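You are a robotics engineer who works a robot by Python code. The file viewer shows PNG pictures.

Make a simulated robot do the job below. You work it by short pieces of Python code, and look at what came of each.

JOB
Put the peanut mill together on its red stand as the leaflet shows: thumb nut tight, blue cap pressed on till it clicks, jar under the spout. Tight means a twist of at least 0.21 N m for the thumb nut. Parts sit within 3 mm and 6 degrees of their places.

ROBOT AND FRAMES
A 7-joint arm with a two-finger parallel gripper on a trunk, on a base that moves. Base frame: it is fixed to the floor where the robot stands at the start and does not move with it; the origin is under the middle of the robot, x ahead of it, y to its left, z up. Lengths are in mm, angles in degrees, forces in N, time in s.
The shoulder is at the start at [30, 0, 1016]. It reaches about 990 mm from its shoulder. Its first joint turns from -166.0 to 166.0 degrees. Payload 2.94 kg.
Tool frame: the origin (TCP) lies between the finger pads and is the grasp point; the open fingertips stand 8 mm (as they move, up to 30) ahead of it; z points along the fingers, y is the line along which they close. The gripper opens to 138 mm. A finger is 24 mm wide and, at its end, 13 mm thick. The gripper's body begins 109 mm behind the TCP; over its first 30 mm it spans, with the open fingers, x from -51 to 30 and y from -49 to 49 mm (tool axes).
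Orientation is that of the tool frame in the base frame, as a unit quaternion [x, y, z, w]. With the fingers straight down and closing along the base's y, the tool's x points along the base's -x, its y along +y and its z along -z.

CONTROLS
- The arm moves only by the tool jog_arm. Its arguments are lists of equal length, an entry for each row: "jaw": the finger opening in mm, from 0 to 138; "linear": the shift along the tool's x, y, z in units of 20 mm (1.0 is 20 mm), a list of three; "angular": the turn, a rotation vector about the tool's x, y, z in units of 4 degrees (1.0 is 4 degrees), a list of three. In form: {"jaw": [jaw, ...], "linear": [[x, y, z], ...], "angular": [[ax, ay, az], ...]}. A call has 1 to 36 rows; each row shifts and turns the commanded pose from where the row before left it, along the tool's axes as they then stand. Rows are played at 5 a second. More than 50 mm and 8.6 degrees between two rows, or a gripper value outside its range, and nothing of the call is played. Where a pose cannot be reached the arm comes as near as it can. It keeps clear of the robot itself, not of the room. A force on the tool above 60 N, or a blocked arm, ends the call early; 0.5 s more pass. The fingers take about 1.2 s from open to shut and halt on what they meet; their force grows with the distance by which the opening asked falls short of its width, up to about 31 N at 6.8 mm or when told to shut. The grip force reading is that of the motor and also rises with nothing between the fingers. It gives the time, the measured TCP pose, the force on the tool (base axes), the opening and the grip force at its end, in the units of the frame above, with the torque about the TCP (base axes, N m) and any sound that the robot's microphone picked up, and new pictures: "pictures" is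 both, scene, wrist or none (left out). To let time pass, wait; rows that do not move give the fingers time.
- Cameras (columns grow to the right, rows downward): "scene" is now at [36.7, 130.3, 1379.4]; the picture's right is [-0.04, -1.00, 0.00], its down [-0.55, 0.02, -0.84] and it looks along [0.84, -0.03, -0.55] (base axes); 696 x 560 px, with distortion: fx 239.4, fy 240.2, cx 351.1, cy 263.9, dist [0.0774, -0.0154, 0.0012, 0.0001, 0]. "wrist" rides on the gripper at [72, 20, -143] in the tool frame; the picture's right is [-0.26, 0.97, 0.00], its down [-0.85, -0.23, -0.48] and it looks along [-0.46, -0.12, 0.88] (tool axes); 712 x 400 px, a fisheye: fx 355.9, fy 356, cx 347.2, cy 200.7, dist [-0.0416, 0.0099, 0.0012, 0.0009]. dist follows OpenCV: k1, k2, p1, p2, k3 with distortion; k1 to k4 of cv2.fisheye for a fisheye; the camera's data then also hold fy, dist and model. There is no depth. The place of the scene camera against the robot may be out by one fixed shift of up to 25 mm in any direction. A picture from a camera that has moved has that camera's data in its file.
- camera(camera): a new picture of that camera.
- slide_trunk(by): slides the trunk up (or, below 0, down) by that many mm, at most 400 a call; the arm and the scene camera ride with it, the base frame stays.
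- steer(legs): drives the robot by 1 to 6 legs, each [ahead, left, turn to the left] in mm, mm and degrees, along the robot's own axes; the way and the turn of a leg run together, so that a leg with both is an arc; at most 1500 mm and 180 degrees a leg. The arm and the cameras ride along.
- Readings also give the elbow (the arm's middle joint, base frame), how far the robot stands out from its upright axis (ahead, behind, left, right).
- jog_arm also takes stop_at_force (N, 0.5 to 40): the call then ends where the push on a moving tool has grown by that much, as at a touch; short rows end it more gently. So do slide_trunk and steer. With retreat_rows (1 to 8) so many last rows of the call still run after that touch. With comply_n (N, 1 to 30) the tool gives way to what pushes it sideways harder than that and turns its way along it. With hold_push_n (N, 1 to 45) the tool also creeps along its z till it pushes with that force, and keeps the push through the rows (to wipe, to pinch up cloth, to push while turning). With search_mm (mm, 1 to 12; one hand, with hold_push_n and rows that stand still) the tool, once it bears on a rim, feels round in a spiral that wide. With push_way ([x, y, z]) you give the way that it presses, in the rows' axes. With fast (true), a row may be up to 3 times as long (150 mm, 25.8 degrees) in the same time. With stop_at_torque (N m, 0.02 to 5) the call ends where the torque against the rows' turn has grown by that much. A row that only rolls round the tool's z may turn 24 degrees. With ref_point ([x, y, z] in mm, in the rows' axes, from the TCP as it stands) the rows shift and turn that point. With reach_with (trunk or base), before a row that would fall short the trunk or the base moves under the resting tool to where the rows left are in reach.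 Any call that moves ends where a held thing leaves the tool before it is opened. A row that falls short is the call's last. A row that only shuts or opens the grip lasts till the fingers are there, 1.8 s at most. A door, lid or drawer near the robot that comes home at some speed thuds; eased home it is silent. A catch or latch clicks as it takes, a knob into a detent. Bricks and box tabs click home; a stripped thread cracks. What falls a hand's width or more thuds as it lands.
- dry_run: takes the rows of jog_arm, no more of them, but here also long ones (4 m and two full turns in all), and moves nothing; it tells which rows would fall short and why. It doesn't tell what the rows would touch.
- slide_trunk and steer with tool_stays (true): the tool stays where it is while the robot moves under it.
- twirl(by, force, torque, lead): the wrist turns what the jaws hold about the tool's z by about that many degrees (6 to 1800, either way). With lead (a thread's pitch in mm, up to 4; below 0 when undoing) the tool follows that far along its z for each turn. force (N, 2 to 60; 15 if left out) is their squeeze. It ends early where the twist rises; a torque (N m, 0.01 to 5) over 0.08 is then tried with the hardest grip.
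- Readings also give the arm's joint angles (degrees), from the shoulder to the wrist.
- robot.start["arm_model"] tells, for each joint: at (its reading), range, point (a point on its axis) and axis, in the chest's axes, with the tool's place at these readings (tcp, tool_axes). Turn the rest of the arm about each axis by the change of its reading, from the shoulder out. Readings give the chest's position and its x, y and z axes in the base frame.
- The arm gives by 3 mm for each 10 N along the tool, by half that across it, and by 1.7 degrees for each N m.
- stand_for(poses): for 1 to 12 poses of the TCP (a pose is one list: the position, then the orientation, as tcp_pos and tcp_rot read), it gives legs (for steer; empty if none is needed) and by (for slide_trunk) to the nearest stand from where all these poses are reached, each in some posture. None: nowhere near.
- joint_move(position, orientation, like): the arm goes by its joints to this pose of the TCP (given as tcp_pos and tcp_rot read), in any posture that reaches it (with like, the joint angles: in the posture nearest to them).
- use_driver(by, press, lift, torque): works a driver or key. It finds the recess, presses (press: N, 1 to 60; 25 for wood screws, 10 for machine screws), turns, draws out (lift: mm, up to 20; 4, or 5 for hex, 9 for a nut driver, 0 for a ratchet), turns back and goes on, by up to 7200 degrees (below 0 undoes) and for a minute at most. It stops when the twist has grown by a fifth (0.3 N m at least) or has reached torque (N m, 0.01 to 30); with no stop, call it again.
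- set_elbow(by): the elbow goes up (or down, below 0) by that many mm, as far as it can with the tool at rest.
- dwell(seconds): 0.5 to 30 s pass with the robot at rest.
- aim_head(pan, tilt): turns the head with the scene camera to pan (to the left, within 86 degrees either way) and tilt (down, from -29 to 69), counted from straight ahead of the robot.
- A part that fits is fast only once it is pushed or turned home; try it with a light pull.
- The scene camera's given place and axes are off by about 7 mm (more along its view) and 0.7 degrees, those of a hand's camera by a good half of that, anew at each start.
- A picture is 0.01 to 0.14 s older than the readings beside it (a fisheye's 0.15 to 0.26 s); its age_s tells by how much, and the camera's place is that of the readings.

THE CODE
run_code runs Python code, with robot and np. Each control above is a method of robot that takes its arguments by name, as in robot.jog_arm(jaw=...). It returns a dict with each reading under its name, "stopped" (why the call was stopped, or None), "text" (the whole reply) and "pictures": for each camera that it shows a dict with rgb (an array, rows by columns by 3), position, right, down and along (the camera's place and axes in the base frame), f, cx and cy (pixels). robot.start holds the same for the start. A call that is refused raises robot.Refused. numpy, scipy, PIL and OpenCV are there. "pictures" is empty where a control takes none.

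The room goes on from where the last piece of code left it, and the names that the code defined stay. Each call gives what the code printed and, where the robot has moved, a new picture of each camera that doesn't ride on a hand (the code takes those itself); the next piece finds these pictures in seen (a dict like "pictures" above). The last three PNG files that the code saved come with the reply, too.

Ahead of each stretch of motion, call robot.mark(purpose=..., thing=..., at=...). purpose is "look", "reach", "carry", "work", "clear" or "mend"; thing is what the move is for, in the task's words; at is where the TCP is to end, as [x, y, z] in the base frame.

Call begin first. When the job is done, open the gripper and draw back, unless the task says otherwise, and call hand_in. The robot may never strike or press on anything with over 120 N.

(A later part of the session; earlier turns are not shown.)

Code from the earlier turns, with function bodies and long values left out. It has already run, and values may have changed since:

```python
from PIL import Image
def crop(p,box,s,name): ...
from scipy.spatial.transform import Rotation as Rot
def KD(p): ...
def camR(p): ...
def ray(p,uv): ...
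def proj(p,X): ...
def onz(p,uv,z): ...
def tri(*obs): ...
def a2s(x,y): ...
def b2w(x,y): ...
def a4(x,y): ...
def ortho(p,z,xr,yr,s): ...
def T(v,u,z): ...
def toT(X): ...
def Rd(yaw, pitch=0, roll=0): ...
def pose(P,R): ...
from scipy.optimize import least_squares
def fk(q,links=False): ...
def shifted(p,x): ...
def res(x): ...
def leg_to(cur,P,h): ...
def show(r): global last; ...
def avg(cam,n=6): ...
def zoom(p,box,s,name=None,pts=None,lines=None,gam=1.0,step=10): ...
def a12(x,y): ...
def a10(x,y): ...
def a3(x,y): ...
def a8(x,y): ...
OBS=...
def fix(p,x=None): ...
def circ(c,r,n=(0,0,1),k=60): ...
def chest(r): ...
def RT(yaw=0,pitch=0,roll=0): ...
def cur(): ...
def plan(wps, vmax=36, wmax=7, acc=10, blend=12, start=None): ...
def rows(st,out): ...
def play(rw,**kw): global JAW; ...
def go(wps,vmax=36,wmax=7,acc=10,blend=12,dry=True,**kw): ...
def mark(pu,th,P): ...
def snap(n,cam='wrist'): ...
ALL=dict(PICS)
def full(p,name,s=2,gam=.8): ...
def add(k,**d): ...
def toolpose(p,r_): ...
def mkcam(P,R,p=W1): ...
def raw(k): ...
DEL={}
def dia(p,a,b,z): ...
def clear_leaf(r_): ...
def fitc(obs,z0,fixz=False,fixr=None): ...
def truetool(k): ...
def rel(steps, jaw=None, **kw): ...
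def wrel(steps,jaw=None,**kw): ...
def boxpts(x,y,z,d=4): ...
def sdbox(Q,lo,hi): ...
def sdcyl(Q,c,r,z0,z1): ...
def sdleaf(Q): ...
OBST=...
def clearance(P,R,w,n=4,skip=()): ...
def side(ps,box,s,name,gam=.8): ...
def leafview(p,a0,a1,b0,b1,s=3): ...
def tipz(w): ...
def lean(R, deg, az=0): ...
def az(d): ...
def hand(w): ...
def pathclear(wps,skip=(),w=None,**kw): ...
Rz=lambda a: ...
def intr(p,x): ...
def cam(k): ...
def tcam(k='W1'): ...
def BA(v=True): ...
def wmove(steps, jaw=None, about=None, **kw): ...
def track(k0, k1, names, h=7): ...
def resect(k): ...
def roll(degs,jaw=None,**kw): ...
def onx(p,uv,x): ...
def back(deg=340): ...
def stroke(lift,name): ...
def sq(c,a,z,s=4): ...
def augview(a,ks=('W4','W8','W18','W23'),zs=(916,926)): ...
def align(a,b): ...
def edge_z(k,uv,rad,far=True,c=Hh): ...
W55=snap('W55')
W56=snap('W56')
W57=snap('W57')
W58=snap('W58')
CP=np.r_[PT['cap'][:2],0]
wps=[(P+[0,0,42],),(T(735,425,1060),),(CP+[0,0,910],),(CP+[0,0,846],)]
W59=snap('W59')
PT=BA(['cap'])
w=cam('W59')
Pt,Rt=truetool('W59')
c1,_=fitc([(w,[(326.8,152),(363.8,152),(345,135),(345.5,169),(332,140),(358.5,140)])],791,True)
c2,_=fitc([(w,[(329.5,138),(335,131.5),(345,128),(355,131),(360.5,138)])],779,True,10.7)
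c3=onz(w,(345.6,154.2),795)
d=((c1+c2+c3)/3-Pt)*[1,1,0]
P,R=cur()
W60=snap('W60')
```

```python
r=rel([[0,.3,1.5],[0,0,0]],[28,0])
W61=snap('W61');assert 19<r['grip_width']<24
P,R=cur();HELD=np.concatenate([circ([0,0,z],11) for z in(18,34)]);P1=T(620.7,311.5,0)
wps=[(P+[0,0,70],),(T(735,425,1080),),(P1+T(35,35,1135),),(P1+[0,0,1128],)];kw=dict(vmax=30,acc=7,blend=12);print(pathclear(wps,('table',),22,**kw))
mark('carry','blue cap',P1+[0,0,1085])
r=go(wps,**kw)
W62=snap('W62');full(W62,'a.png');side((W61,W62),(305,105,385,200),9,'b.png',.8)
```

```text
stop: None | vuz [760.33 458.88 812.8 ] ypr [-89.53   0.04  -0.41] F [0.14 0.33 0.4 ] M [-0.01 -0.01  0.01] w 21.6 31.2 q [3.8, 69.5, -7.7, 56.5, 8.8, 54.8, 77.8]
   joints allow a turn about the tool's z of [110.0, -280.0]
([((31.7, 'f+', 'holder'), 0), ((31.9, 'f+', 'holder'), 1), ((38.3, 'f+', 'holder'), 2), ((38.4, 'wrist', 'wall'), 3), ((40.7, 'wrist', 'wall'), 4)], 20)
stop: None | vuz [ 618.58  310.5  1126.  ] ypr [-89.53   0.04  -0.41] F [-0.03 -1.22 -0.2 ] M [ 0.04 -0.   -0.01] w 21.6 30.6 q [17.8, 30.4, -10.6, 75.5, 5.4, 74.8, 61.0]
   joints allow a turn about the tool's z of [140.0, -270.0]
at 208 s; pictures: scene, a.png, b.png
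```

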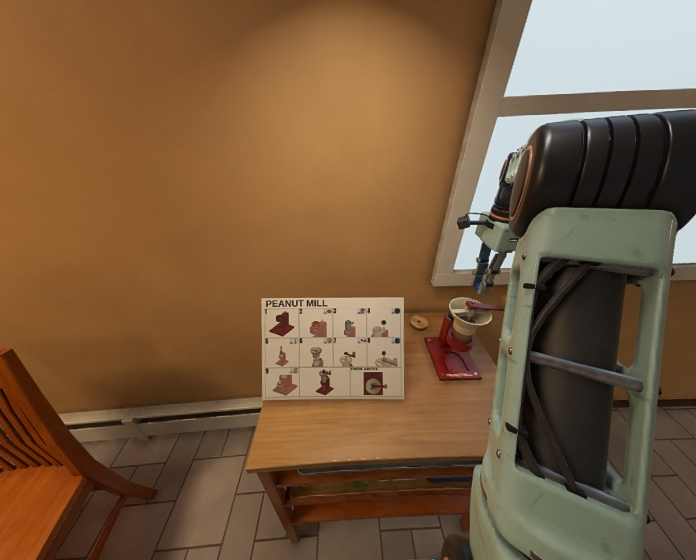

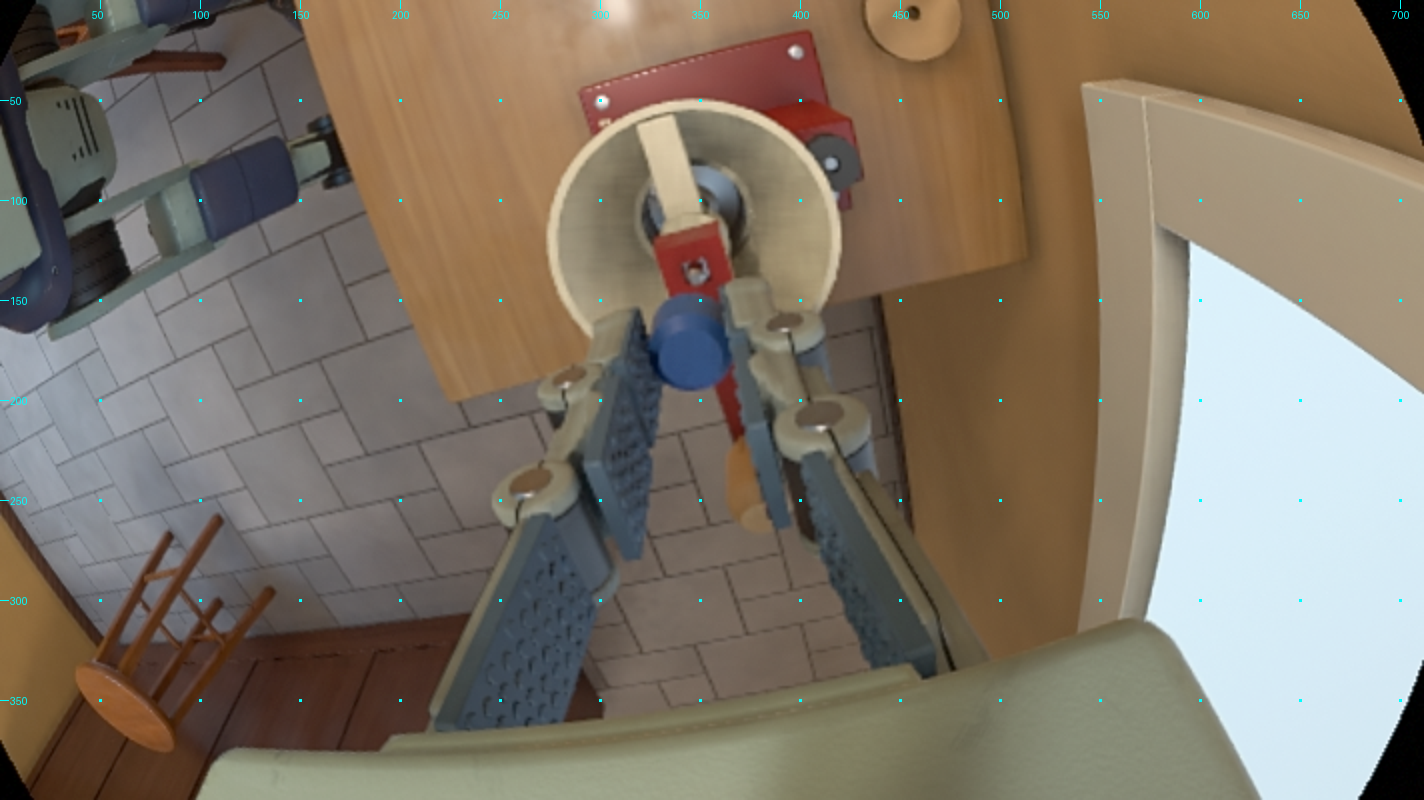

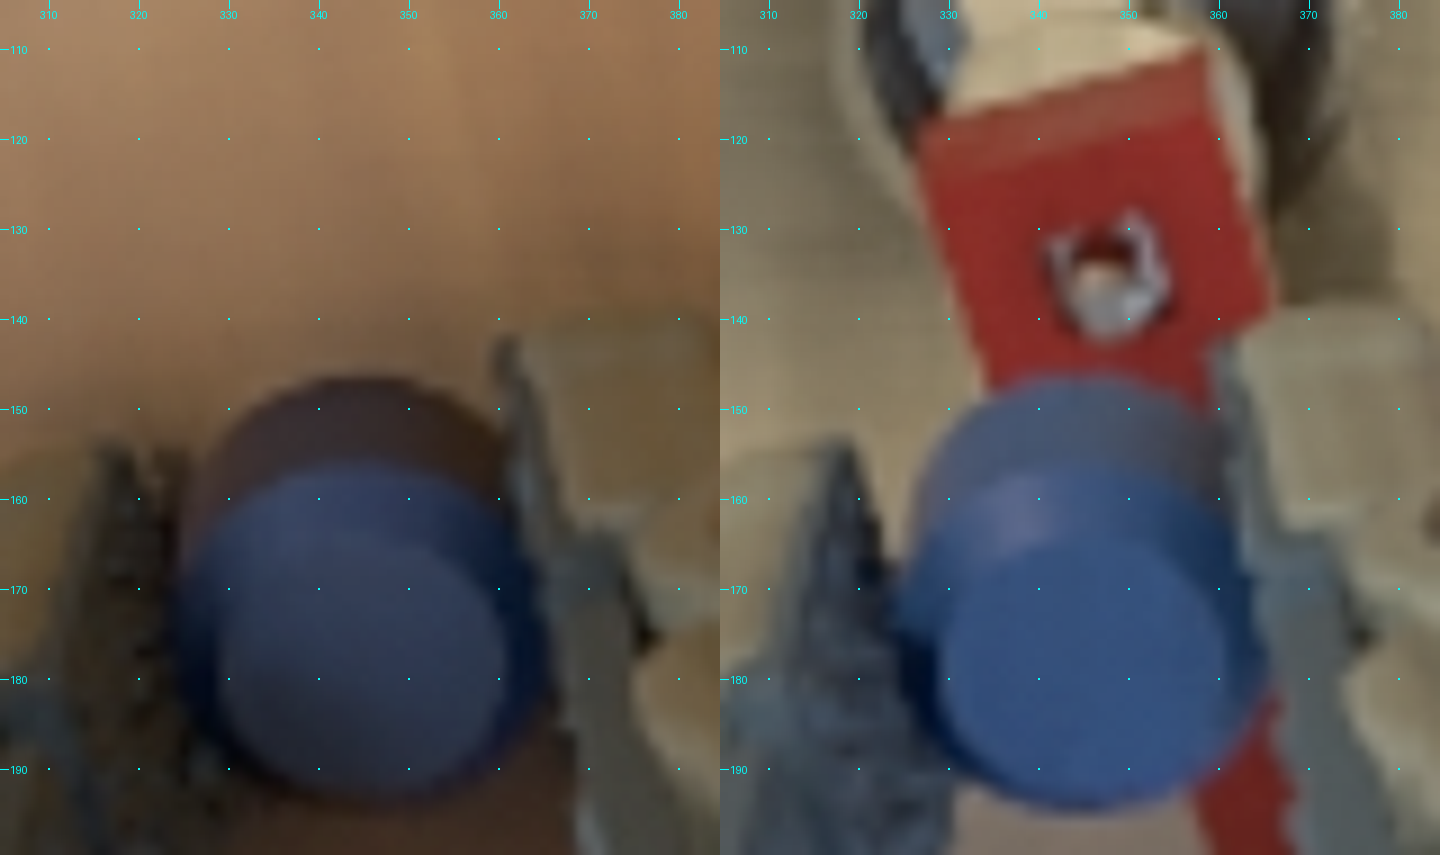

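```python
add('W62',sFL=b2w(602,102), sBL=b2w(796,51), studtop=b2w(831,164), casing=b2w(1083,86), tFR=b2w(448,402))
print(resect('W62'))
print(truetool('W62'))
import inspect
```

```text
W62 ['sFL', 'sBL', 'studtop', 'tFR', 'casing'] 0.64 tool [ 619.67  310.69 1124.64]
None
(array([ 688.21,  -82.94, 1124.64]), Rotation.from_matrix(array([[ 0.54,  0.84, -0.  ],
                            [ 0.84, -0.54,  0.  ],
                            [-0.  , -0.01, -1.  ]])))
at 208 s; pictures: none, as the robot has not moved
```

```python
c=cam('W62')
for z in (1051,1053,1055): print(z,toT(onz(c,np.array([347.7,138.3]),z)))
P,R=truetool('W62')
print('cap bottom',toT(P+R.apply([0,-.5,33.5])))
print('cap top',toT(onz(c,np.array([345,178.]),P[2]-18)))
zoom(ALL['W62'],(290,95,410,215),8,'a.png',gam=.7)
full(ALL['W62'],'b.png')
```

```text
1051 [ 621.14  312.43 1051.  ]
1053 [ 621.31  313.09 1053.  ]
1055 [ 621.47  313.75 1055.  ]
cap bottom [ 619.    310.67 1091.14]
cap top [ 619.07  310.31 1106.64]
at 208 s; pictures: a.png, b.png
```

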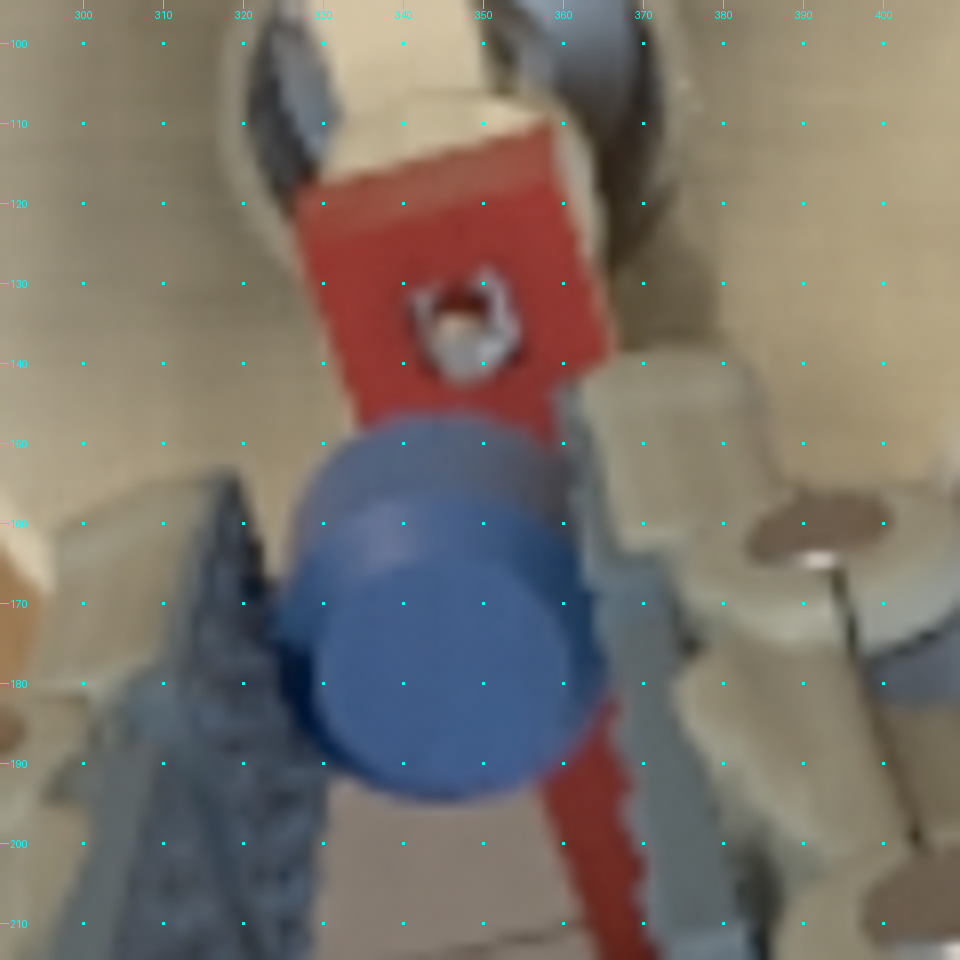

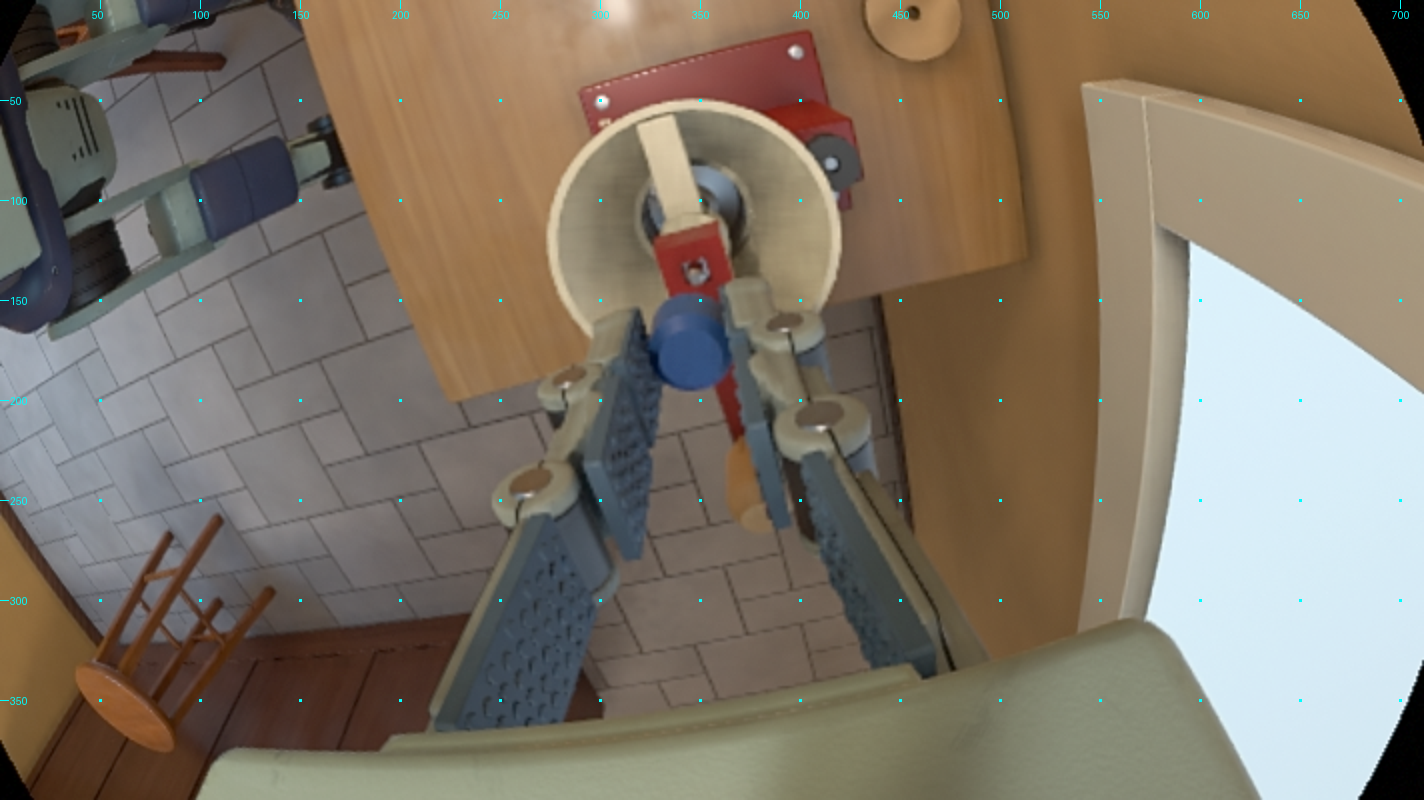

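```python
print([k for k in ALL][-16:])
print({k:np.round(DEL[k],2) for k in DEL if k in ('W56','W57','W58','W59','W60','W61','W62')})
for k in ('W58','W59','W60','W61'):
    if k in ALL:
        print(k,toT(cam(k)['position']),proj(cam(k),T(621,312.5,1053)))
print(toT(cam('W62')['position']))
uv=proj(cam('W58'),T(621,312.5,1053))
zoom(ALL['W58'],(uv[0]-45,uv[1]-45,uv[0]+45,uv[1]+45),10,'a.png',gam=.7,pts=[proj(cam('W58'),onz(cam('W62'),np.array([347.7,138.3]),z)) for z in (1047,1050,1053,1056)])
```

```text
['S47', 'W48', 'W49', 'W50', 'W51', 'W52', 'W53', 'W54', 'W55', 'W56', 'W57', 'W58', 'W59', 'W60', 'W61', 'W62']
{'W59': array([ 0.21, -0.13, -0.95, -0.01, -0.03, -0.09]), 'W62': array([ 0.42, -2.36,  1.06,  0.02,  0.15, -0.08])}
W58 [ 639.22  387.32 1209.57] [347.03 184.96]
W59 [779.01 533.88 993.75] [183.77 626.67]
W60 [777.95 532.57 961.05] [178.88 671.54]
W61 [780.75 532.81 959.56] [174.24 669.35]
[ 639.65  385.15 1271.77]
at 208 s; pictures: a.png
```

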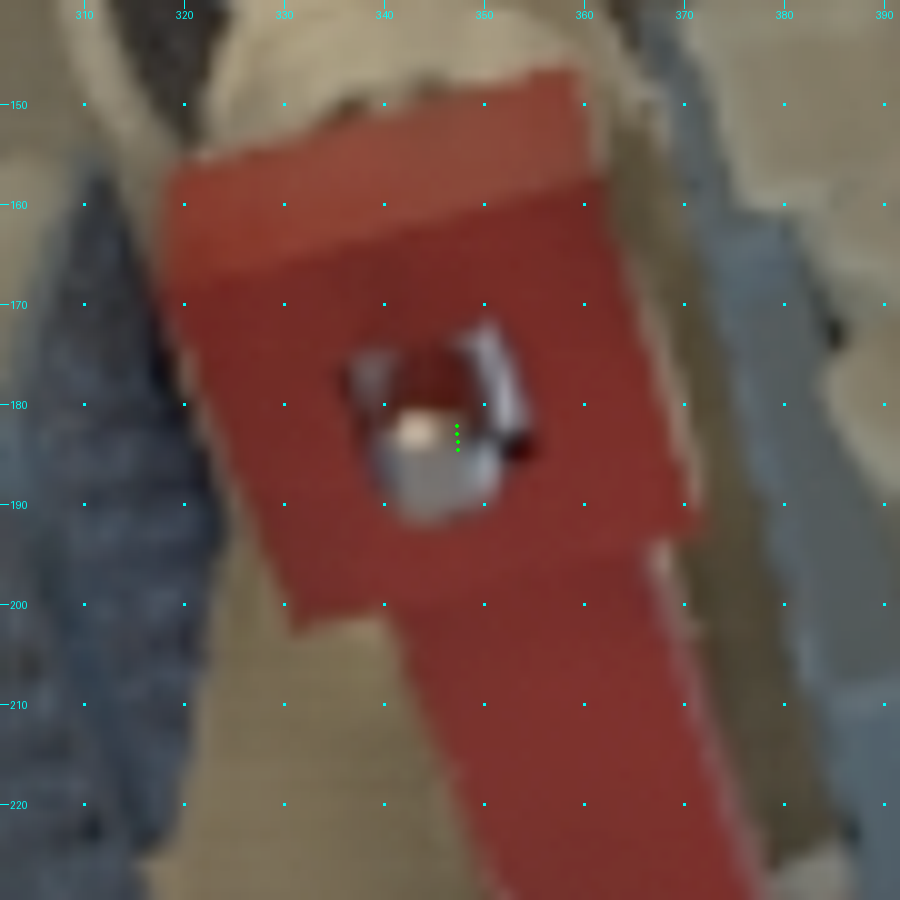

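```python
full(ALL['W58'],'b.png')
for n in ('sFL','sBL','studtop','casing','tFR'): print(n,proj(cam('W58'),PT[n])*2)
h58=np.array([(318,168.5),(362,157.3),(371.8,193),(331,203.3)]);h62=np.array([(327.2,124.5),(360,116),(366.5,140.7),(334.5,149)])
for z in (1036,1041,1046):
    a=np.array([toT(x) for x in onz(cam('W58'),h58,z)]);b=np.array([toT(x) for x in onz(cam('W62'),h62,z)])
    print(z,a[:,:2].round(1).tolist(),b[:,:2].round(1).tolist(),a.mean(0),b.mean(0))
```

```text
sFL [583.76 114.75]
sBL [806.37  56.52]
studtop [854.55 194.3 ]
casing [1143.68  103.64]
tFR [422.65 445.9 ]
1036 [[606.6, 317.8], [630.7, 318.0], [631.0, 296.1], [607.5, 295.6]] [[608.8, 320.9], [632.1, 321.1], [632.2, 302.5], [608.9, 302.1]] [ 618.93  306.9  1036.  ] [ 620.48  311.66 1036.  ]
1041 [[607.5, 319.8], [631.0, 320.0], [631.2, 298.7], [608.4, 298.3]] [[609.4, 322.3], [632.2, 322.5], [632.3, 304.3], [609.5, 303.9]] [ 619.52  309.22 1041.  ] [ 620.88  313.21 1041.  ]
1046 [[608.4, 321.8], [631.2, 322.0], [631.4, 301.4], [609.3, 300.9]] [[610.1, 323.6], [632.4, 323.8], [632.5, 306.0], [610.2, 305.6]] [ 620.1   311.54 1046.  ] [ 621.29  314.77 1046.  ]
at 208 s; pictures: b.png
```

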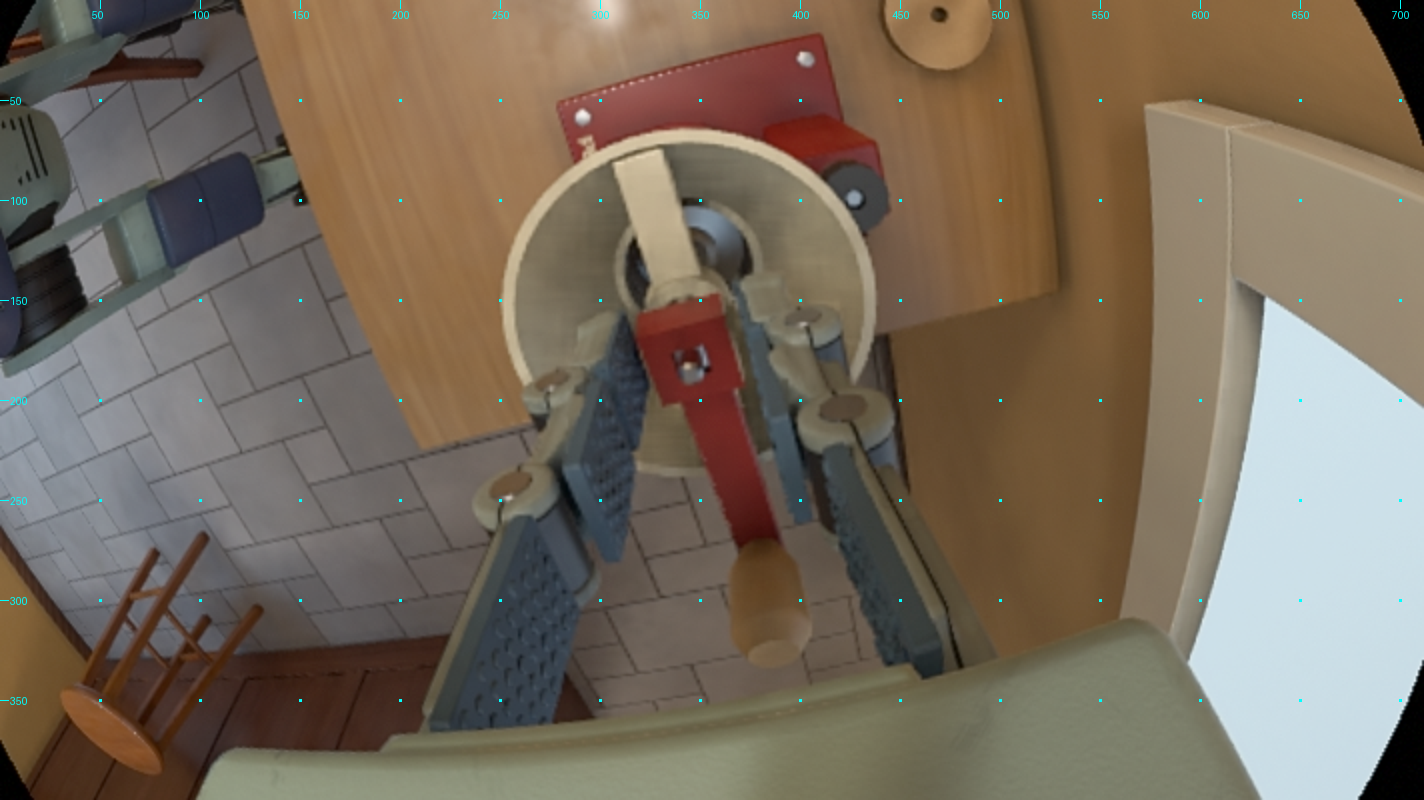

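```python
add('W58',sFL=b2w(582.5,117.5),sBL=b2w(806,59),studtop=b2w(853.5,198.5),casing=b2w(1145,106),tFR=b2w(421,449));resect('W58')
for z in (1041,1046,1049,1052,1055):
    a=np.array([toT(x) for x in onz(cam('W58'),h58[:2],z)]);b=np.array([toT(x) for x in onz(cam('W62'),h62[:2],z)])
    print(z,a[:,:2].round(1).tolist(),b[:,:2].round(1).tolist(),toT(onz(cam('W58'),np.array([345,186.3]),z)),toT(onz(cam('W62'),np.array([347.7,138.3]),z)))
side([ALL['W57'],ALL['W58']],(305,140,385,220),8,'a.png',.7)
zoom(ALL['W62'],(320,105,375,160),16,'b.png',gam=.7)
```

```text
W58 ['sFL', 'sBL', 'studtop', 'tFR', 'casing'] 0.29 tool [ 621.33  313.49 1060.71]
1041 [[608.7, 321.1], [631.9, 321.3]] [[609.4, 322.3], [632.2, 322.5]] [ 619.49  307.71 1041.  ] [ 620.3   309.14 1041.  ]
1046 [[609.7, 323.1], [632.2, 323.3]] [[610.1, 323.6], [632.4, 323.8]] [ 620.1   310.11 1046.  ] [ 620.72  310.79 1046.  ]
1049 [[610.2, 324.3], [632.3, 324.5]] [[610.5, 324.4], [632.5, 324.7]] [ 620.47  311.55 1049.  ] [ 620.97  311.77 1049.  ]
1052 [[610.8, 325.5], [632.5, 325.7]] [[610.9, 325.3], [632.6, 325.5]] [ 620.84  312.99 1052.  ] [ 621.22  312.76 1052.  ]
1055 [[611.3, 326.7], [632.6, 326.9]] [[611.3, 326.1], [632.7, 326.3]] [ 621.2   314.43 1055.  ] [ 621.47  313.75 1055.  ]
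at 208 s; pictures: a.png, b.png
```

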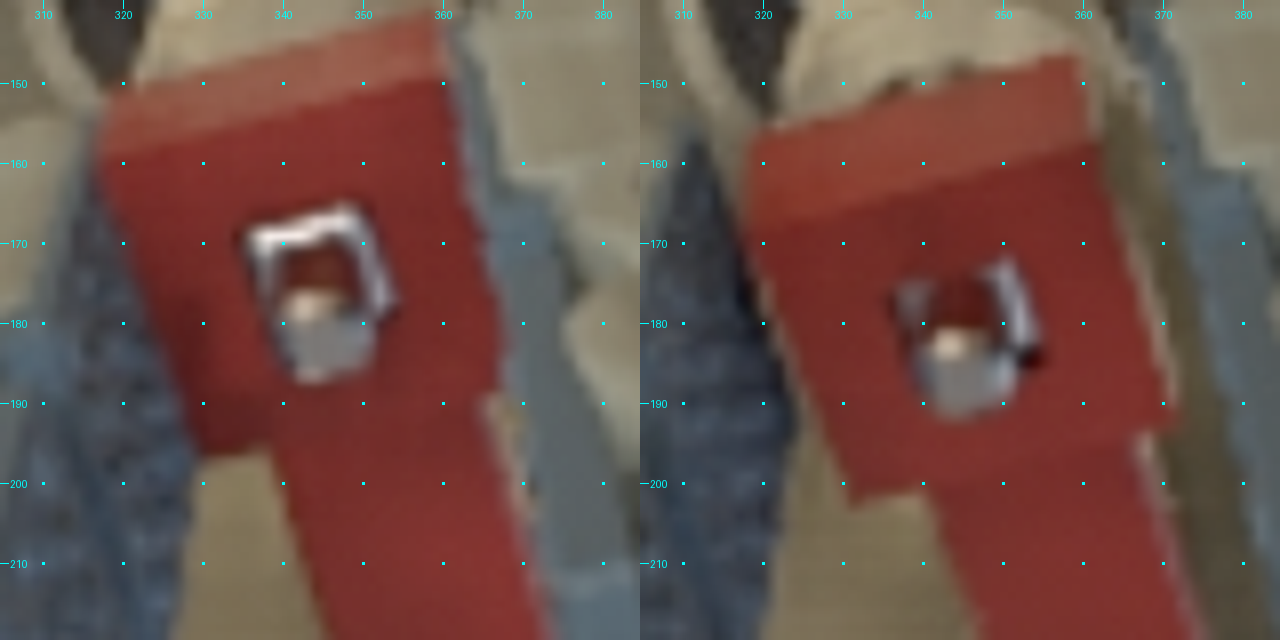

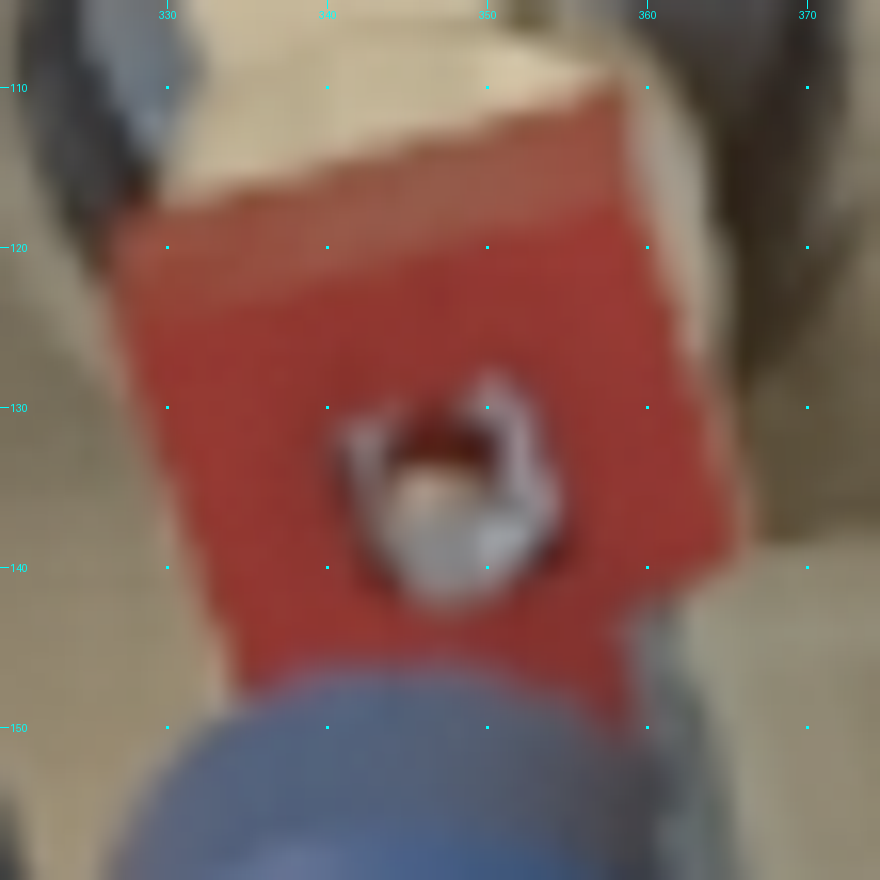

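```python
mark('carry','blue cap',T(620.7,312.5,1076))
r=wmove([(.6,.6,-6),(.8,.8,-11),(.5,.5,-9),(.2,.1,-4)])
p=snap('W63');o=track('W62','W63',['sFL','sBL','studtop','casing','tFR']);print(o);add('W63',**o);resect('W63')
P,R=truetool('W63');c=cam('W63')
print('cap bottom',toT(P+R.apply([0,-.5,33.5])))
print('cap top',toT(onz(c,np.array([345,178.]),P[2]-18)))
zoom(p,(290,95,410,215),8,'a.png',gam=.7,pts=[proj(c,T(621.1,312.5,1052))])
```

```text
stop: None | vuz [ 621.2   314.51 1097.6 ] ypr [-89.53   0.04  -0.41] F [-0.61  0.2  -1.  ] M [-0.01 -0.02 -0.01] w 21.6 31.0 q [17.3, 31.8, -10.4, 78.3, 5.7, 70.8, 61.3]
   joints allow a turn about the tool's z of [140.0, -270.0]
{'sFL': (np.float64(297.17270714498636), np.float64(54.07796562406642)), 'sBL': (np.float64(399.8199647568323), np.float64(26.901025693043664)), 'studtop': (np.float64(418.56492165540385), np.float64(89.18730424554664)), 'casing': (np.float64(553.17493812335), np.float64(47.260298805795316)), 'tFR': (np.float64(223.8919642837819), np.float64(208.2693555038925))}
W63 ['sFL', 'sBL', 'studtop', 'tFR', 'casing'] 3.88 tool [ 622.16  313.29 1098.49]
cap bottom [ 621.37  313.18 1064.99]
cap top [ 621.5   312.85 1080.49]
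at 209 s; pictures: scene, a.png
```

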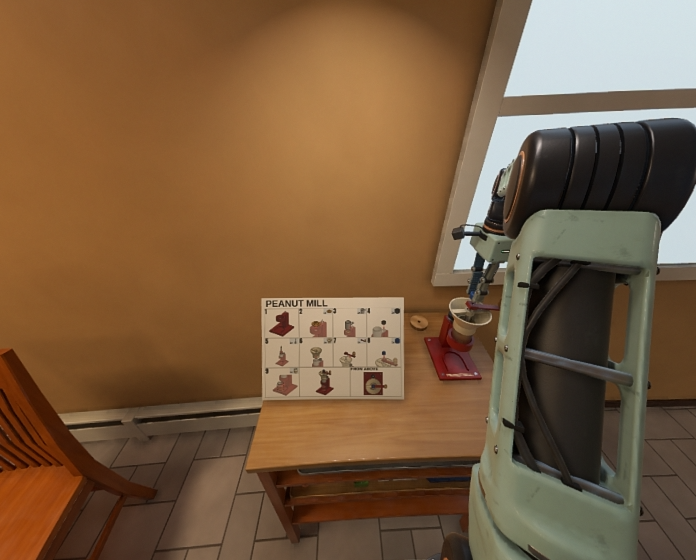

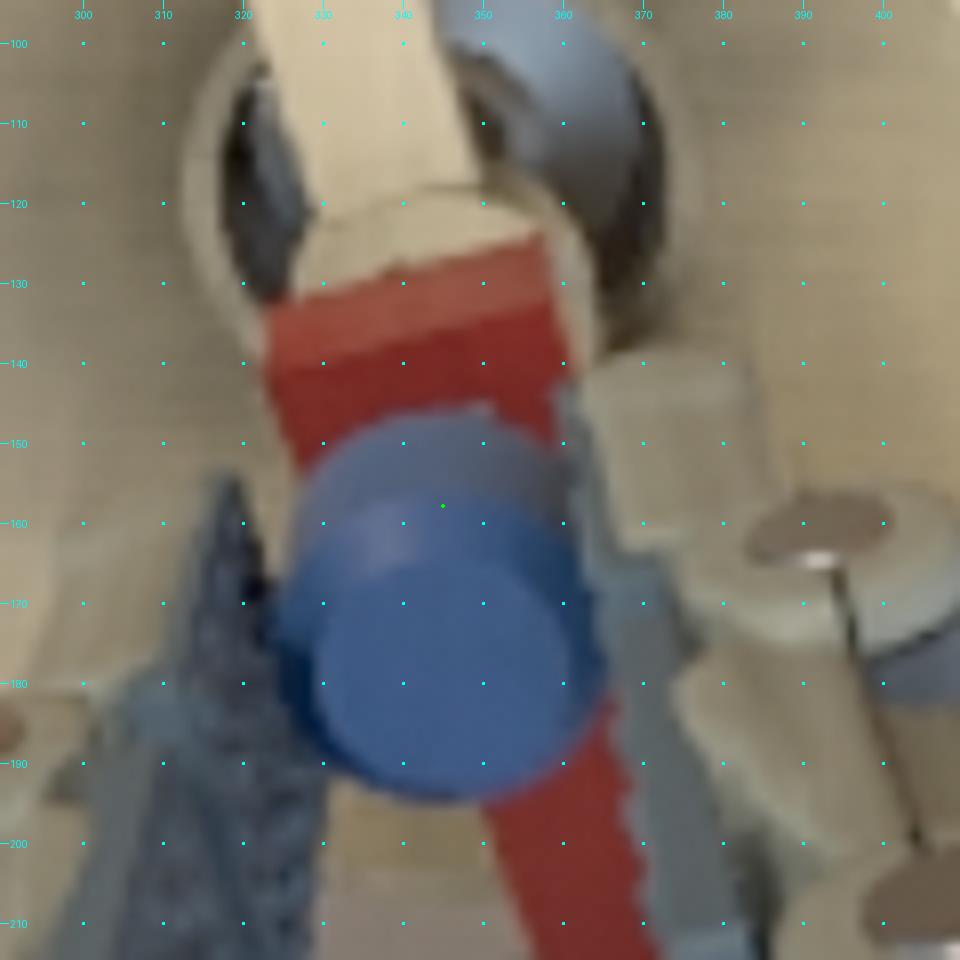

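```python
c=cam('W63')
for n in o: print(n,np.array(o[n])-proj(c,PT[n]))
del OBS['tFR']['W63'];resect('W63')
P,R=truetool('W63');c=cam('W63')
print('cap bottom',toT(P+R.apply([0,-.5,33.5])))
print('cap top',toT(onz(c,np.array([345,178.]),P[2]-18)))
print([toT(x) for x in onz(c,np.array([(322.5,141.3),(359.3,131.8)]),1049)])
```

```text
sFL [-0.21  0.09]
sBL [-0.33 -0.3 ]
studtop [-0.4   0.34]
casing [0.42 0.17]
tFR [ 3.88 -1.3 ]
W63 ['sFL', 'sBL', 'studtop', 'casing'] 0.43 tool [ 622.17  312.9  1097.34]
cap bottom [ 621.43  312.84 1063.84]
cap top [ 621.53  312.49 1079.34]
[array([ 611.07,  324.88, 1049.  ]), array([ 633.13,  325.09, 1049.  ])]
at 209 s; pictures: none, as the robot has not moved
```

```python
mark('work','blue cap',T(621,314,1076))
r=wmove([(-.2,0,-3),(0,0,-3),(0,0,-3)]+[(0,0,-2)]*8,stop_at_force=4)
print(r['text'][:600])
p=snap('W64');zoom(p,(290,110,410,300),5,'a.png',gam=.7)
s=snap('S64','scene');zoom(s,(435,270,515,345),10,'b.png',gam=.8)
```

```text
stop: stopped in row 10: the force on the tool changed by as much as was asked; the commanded pose now lies on the row's line, as far along as the tool got | vuz [ 621.15  314.23 1079.3 ] ypr [-89.53   0.04  -0.41] F [-0.28 -0.3   1.2 ] M [ 0.02 -0.02  0.04] w 21.6 30.8 q [17.4, 32.5, -10.4, 80.2, 5.9, 68.1, 61.0]
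   joints allow a turn about the tool's z of [140.0, -270.0]
   stopped in row 10 the force on the tool changed by as much as was asked; the commanded pose now lies on the row's line, as far along as the tool got
clock: 211.8
tcp_pos: [691.4, -80.8, 1079.3]
tcp_rot: [0.879, 0.477, -0.002, -0.003]
force: [-0.4, -0.1, 1.2]
moment: [0.01, -0.03, 0.04]
grip_width: 21.6
grip_force: 30.8
joint angles: [17.4, 32.5, -10.4, 80.2, 5.9, 68.1, 61.0]
elbow: [530.1, 214.1, 1450.9]
joints allow a turn about the tool's z of: [140.0, -270.0]
trunk travel left (down, up): [-386.0, 68.0]
robot x, y, heading: [374.0, 406.7, -33.3]
stands out: [586.0, 283.0, 283.0, 283.0]
chest position: [369.9, 406.5, 1166.0]
chest axes: [[0.833, -0.5532, 0.0001], [0.5532, 0.833, 0.0], [-0.0001, 0.0001, 1.0]]
head pan, tilt: [-2.4, 33.2]
at 212 s; pictures: scene, a.png, b.png
```

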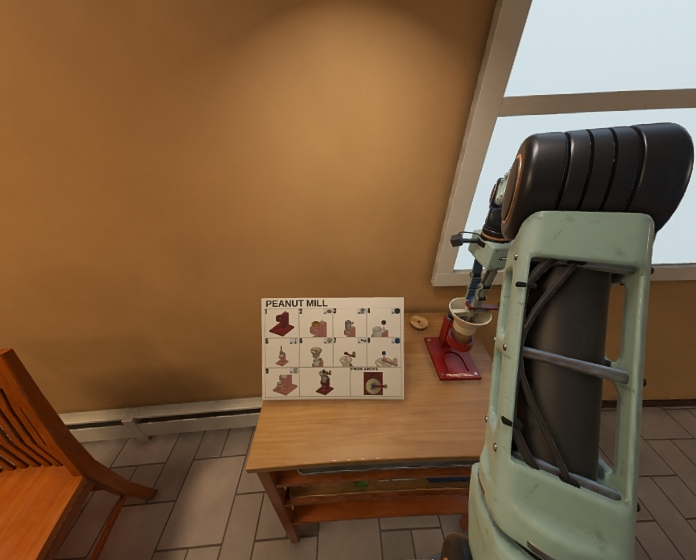

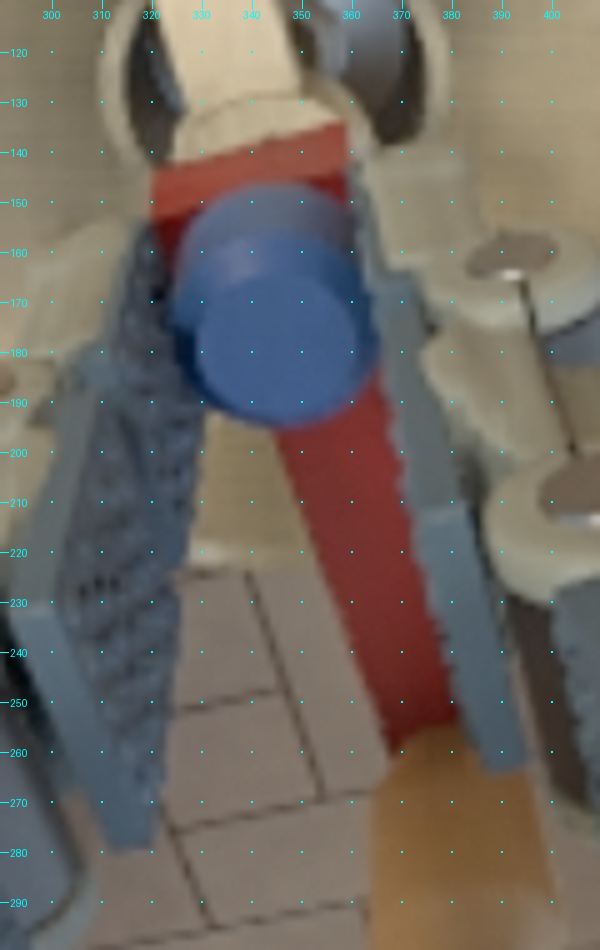

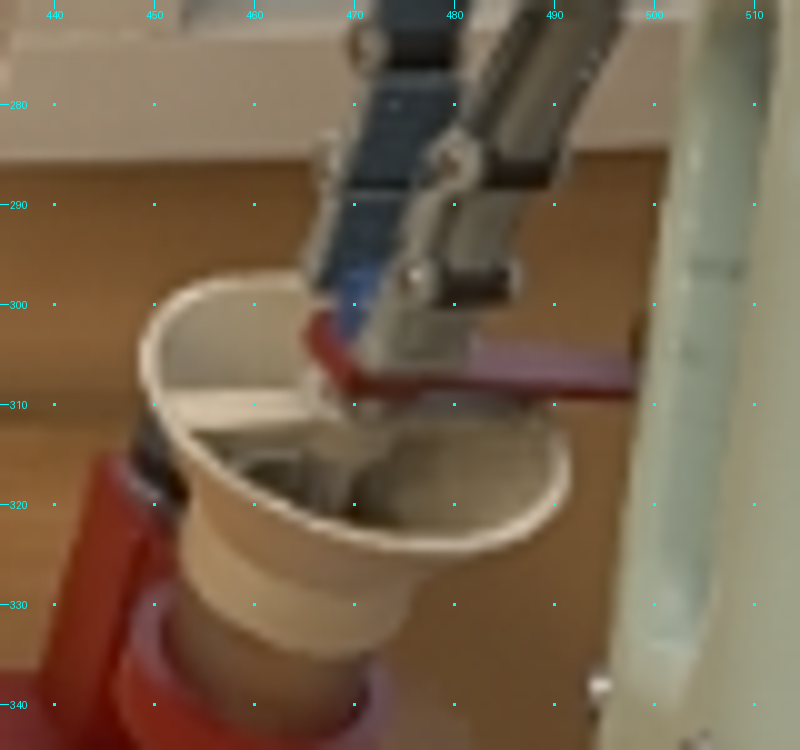

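```python
mark('work','blue cap',T(621,314,1075))
r=wmove([(0,0,-1.2)]*11,stop_at_force=24)
print(r['text'][:700])
p=snap('W65');side([ALL['W64'],p],(290,110,410,340),4,'a.png',.7)
```

```text
stop: None | vuz [ 620.17  312.99 1075.5 ] ypr [-89.53   0.21   0.15] F [-0.8   1.03 19.4 ] M [ 0.01  0.08 -0.04] w 21.6 30.1 q [17.3, 32.7, -10.4, 80.5, 6.0, 67.2, 61.0]
   joints allow a turn about the tool's z of [140.0, -270.0]
   heard snap
clock: 214.3
tcp_pos: [689.9, -81.3, 1075.5]
tcp_rot: [0.879, 0.477, -0.001, 0.002]
force: [-0.1, 1.3, 19.4]
moment: [0.05, 0.06, -0.04]
grip_width: 21.6
grip_force: 30.1
joint angles: [17.3, 32.7, -10.4, 80.5, 6.0, 67.2, 61.0]
elbow: [532.1, 214.1, 1450.6]
joints allow a turn about the tool's z of: [140.0, -270.0]
trunk travel left (down, up): [-386.0, 68.0]
robot x, y, heading: [374.0, 406.7, -33.3]
stands out: [584.0, 283.0, 283.0, 283.0]
chest position: [369.9, 408.7, 1165.7]
chest axes: [[0.833, -0.5532, 0.0018], [0.5532, 0.833, -0.0008], [-0.0011, 0.0017, 1.0]]
head pan, tilt: [-2.4, 33.2]
heard: snap
at 214 s; pictures: scene, a.png
```

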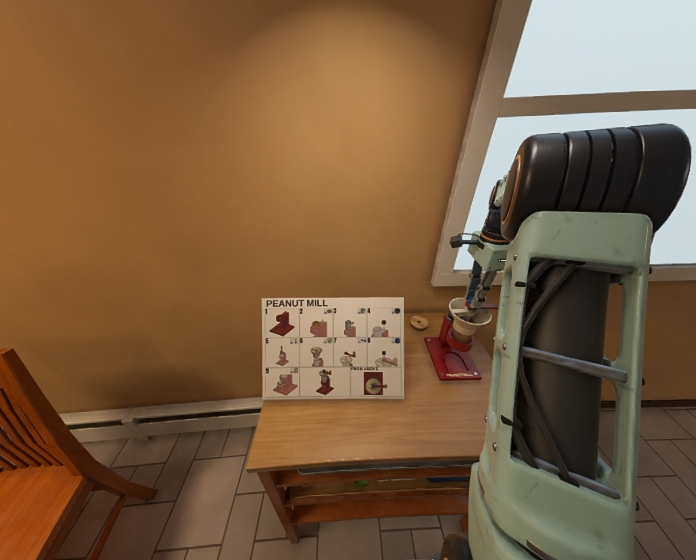

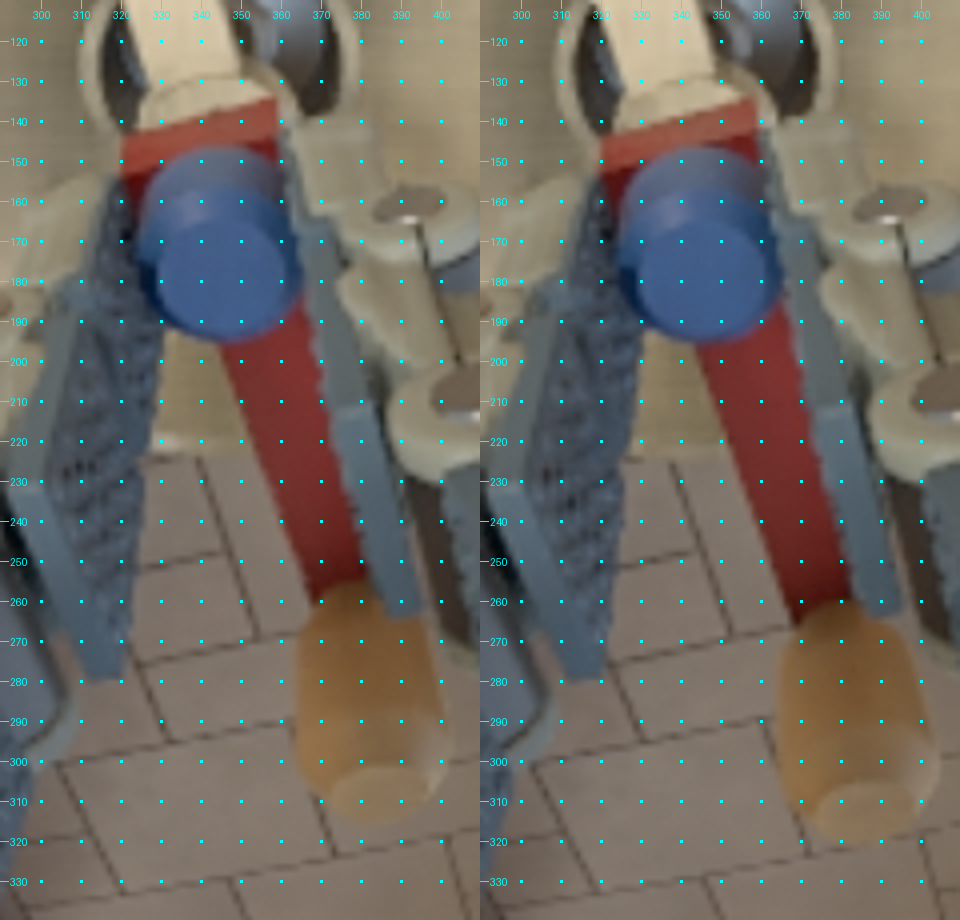

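```python
mark('work','blue cap',T(621,314,1078))
r=wmove([(0,0,3),(0,0,3.5),(0,0,3),(0,0,1.5),(0,0,1),(0,0,0),(0,0,0),(0,0,0)])
p=snap('W66');side([ALL['W65'],p],(290,110,410,340),4,'a.png',.7)
```

```text
stop: None | vuz [ 621.97  312.26 1075.9 ] ypr [-89.53  -0.01  -0.26] F [-0.52  0.61 -2.7 ] M [-0.03 -0.02 -0.01] w 21.6 30.8 q [17.4, 32.7, -10.5, 80.3, 6.0, 67.7, 60.9]
   mean force [-0.01, -0.3, -2.48]
   joints allow a turn about the tool's z of [140.0, -270.0]
at 216 s; pictures: scene, a.png
```

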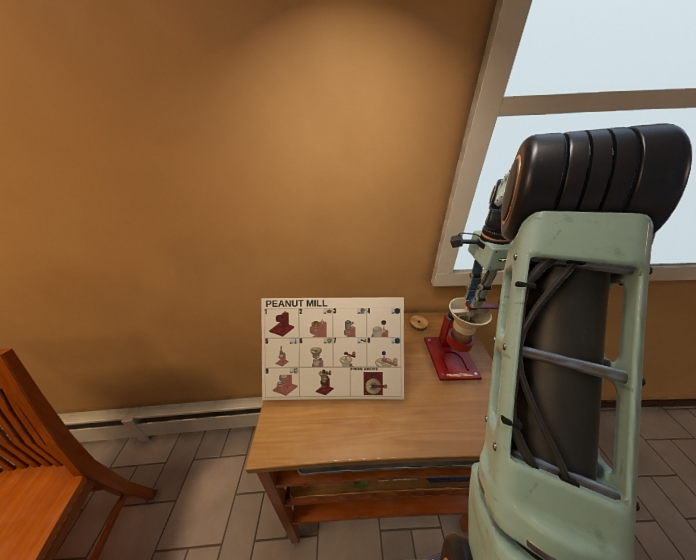

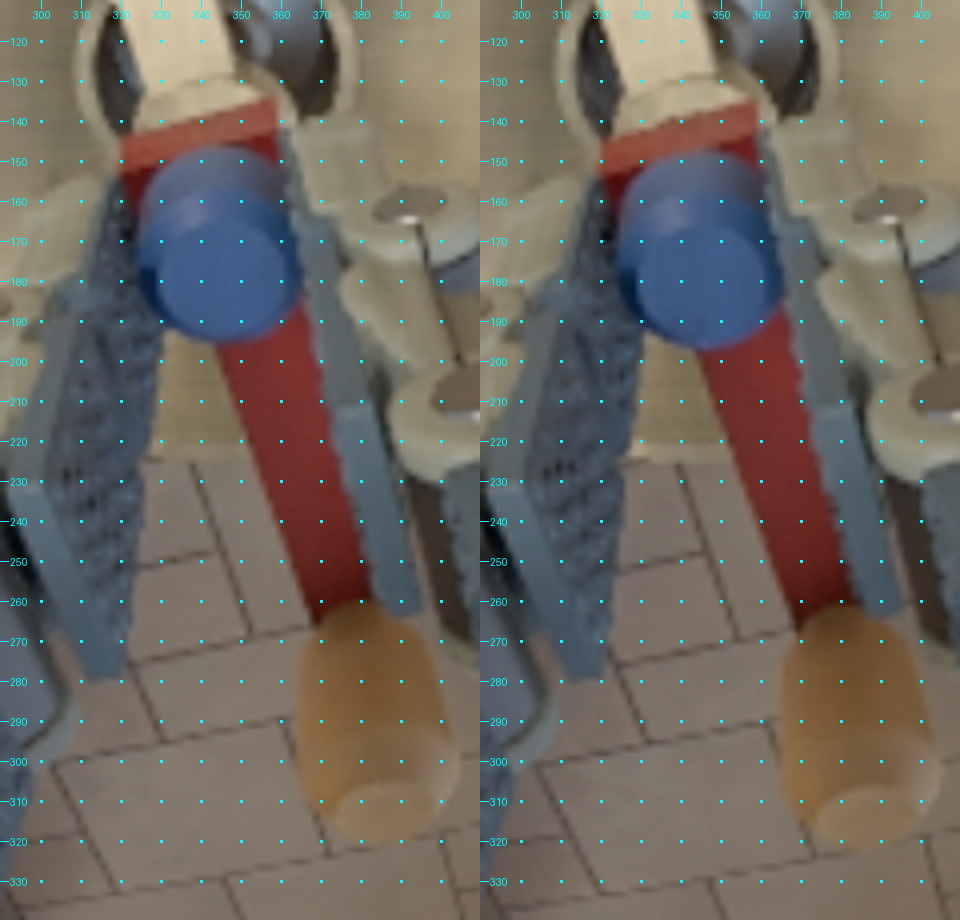

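```python
ns=['sFL','sBL','studtop','casing']
for k0,k in (('W58','W57'),('W63','W64'),('W64','W65'),('W65','W66')):
    o=track(k0,k,ns);add(k,**o);resect(k)
ims=[zoom(ALL[k],(350,240,420,350),5,gam=.7) for k in ('W57','W58','W64','W66')]
W=Image.new('RGB',(sum(i.width for i in ims),ims[0].height))
for i,m in enumerate(ims):W.paste(m,(i*m.width,0))
W.save('a.png')
```

```text
W57 ['sFL', 'sBL', 'studtop', 'casing'] 0.41 tool [ 621.74  313.21 1061.  ]
W64 ['sFL', 'sBL', 'studtop', 'casing'] 0.76 tool [ 622.05  313.18 1076.93]
W65 ['sFL', 'sBL', 'studtop', 'casing'] 0.57 tool [ 621.82  313.01 1074.61]
W66 ['sFL', 'sBL', 'studtop', 'casing'] 0.69 tool [ 622.34  312.44 1073.99]
at 216 s; pictures: a.png
```

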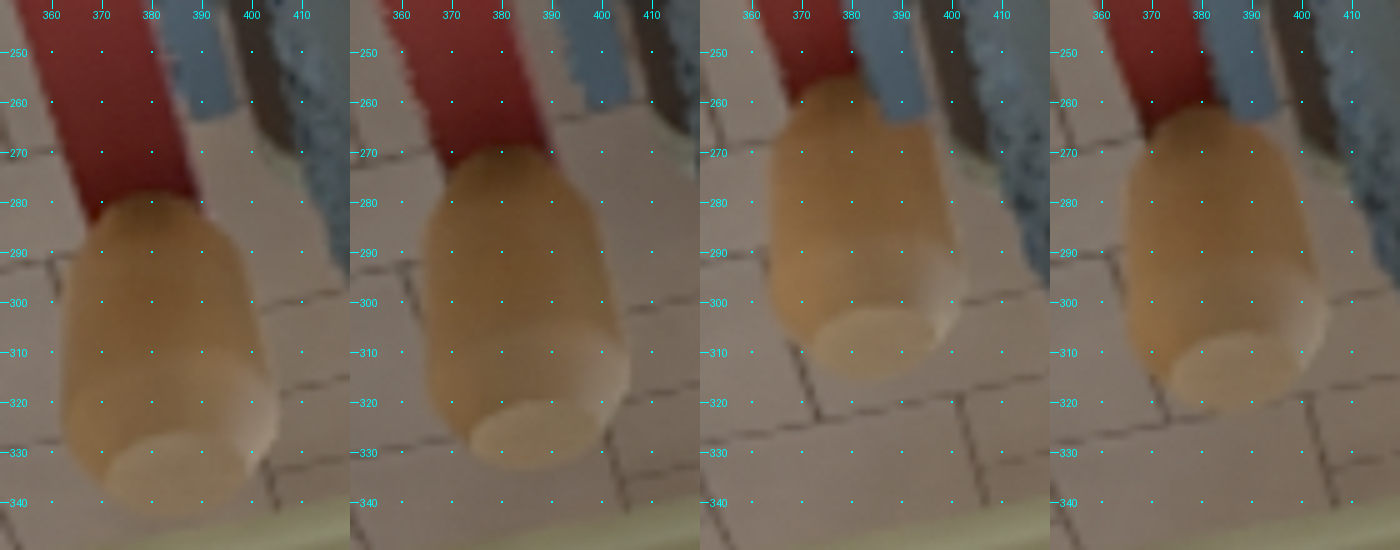

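```python
kb={'W57':(380.5,278),'W58':(381,268.5),'W64':(378.5,254.5),'W66':(380,260.5)}
kt={'W57':(385,334.7),'W58':(386.3,326.8),'W64':(384.5,308.3),'W66':(386,314)}
def tilt(k,du,zb=1043,zt=1082):
    H=np.array([621,314,1038.]);out=[]
    for d,z in ((kb,zb),(kt,zt)):
        X0=toT(onz(cam('W57'),np.array(d['W57']),z))
        f=lambda x:proj(cam(k),T(*(H+[0,du,0]+Rot.from_euler('xz',x,degrees=True).apply(X0-H))))-d[k]
        out.append((X0.round(1),least_squares(f,[0,0]).x.round(1)))
    return out
for k,du in (('W58',-2.3),('W64',-1.5),('W66',-1.7)): print(k,tilt(k,du))
```

```text
W58 [(array([ 625.1,  241.7, 1043. ]), array([9.8, 0.5])), (array([ 622.8,  233.6, 1082. ]), array([9.3, 0.1]))]
W64 [(array([ 625.1,  241.7, 1043. ]), array([7.9, 0.3])), (array([ 622.8,  233.6, 1082. ]), array([7.4, 0.8]))]
W66 [(array([ 625.1,  241.7, 1043. ]), array([4.5, 1.1])), (array([ 622.8,  233.6, 1082. ]), array([4.6, 1.6]))]
at 216 s; pictures: none, as the robot has not moved
```

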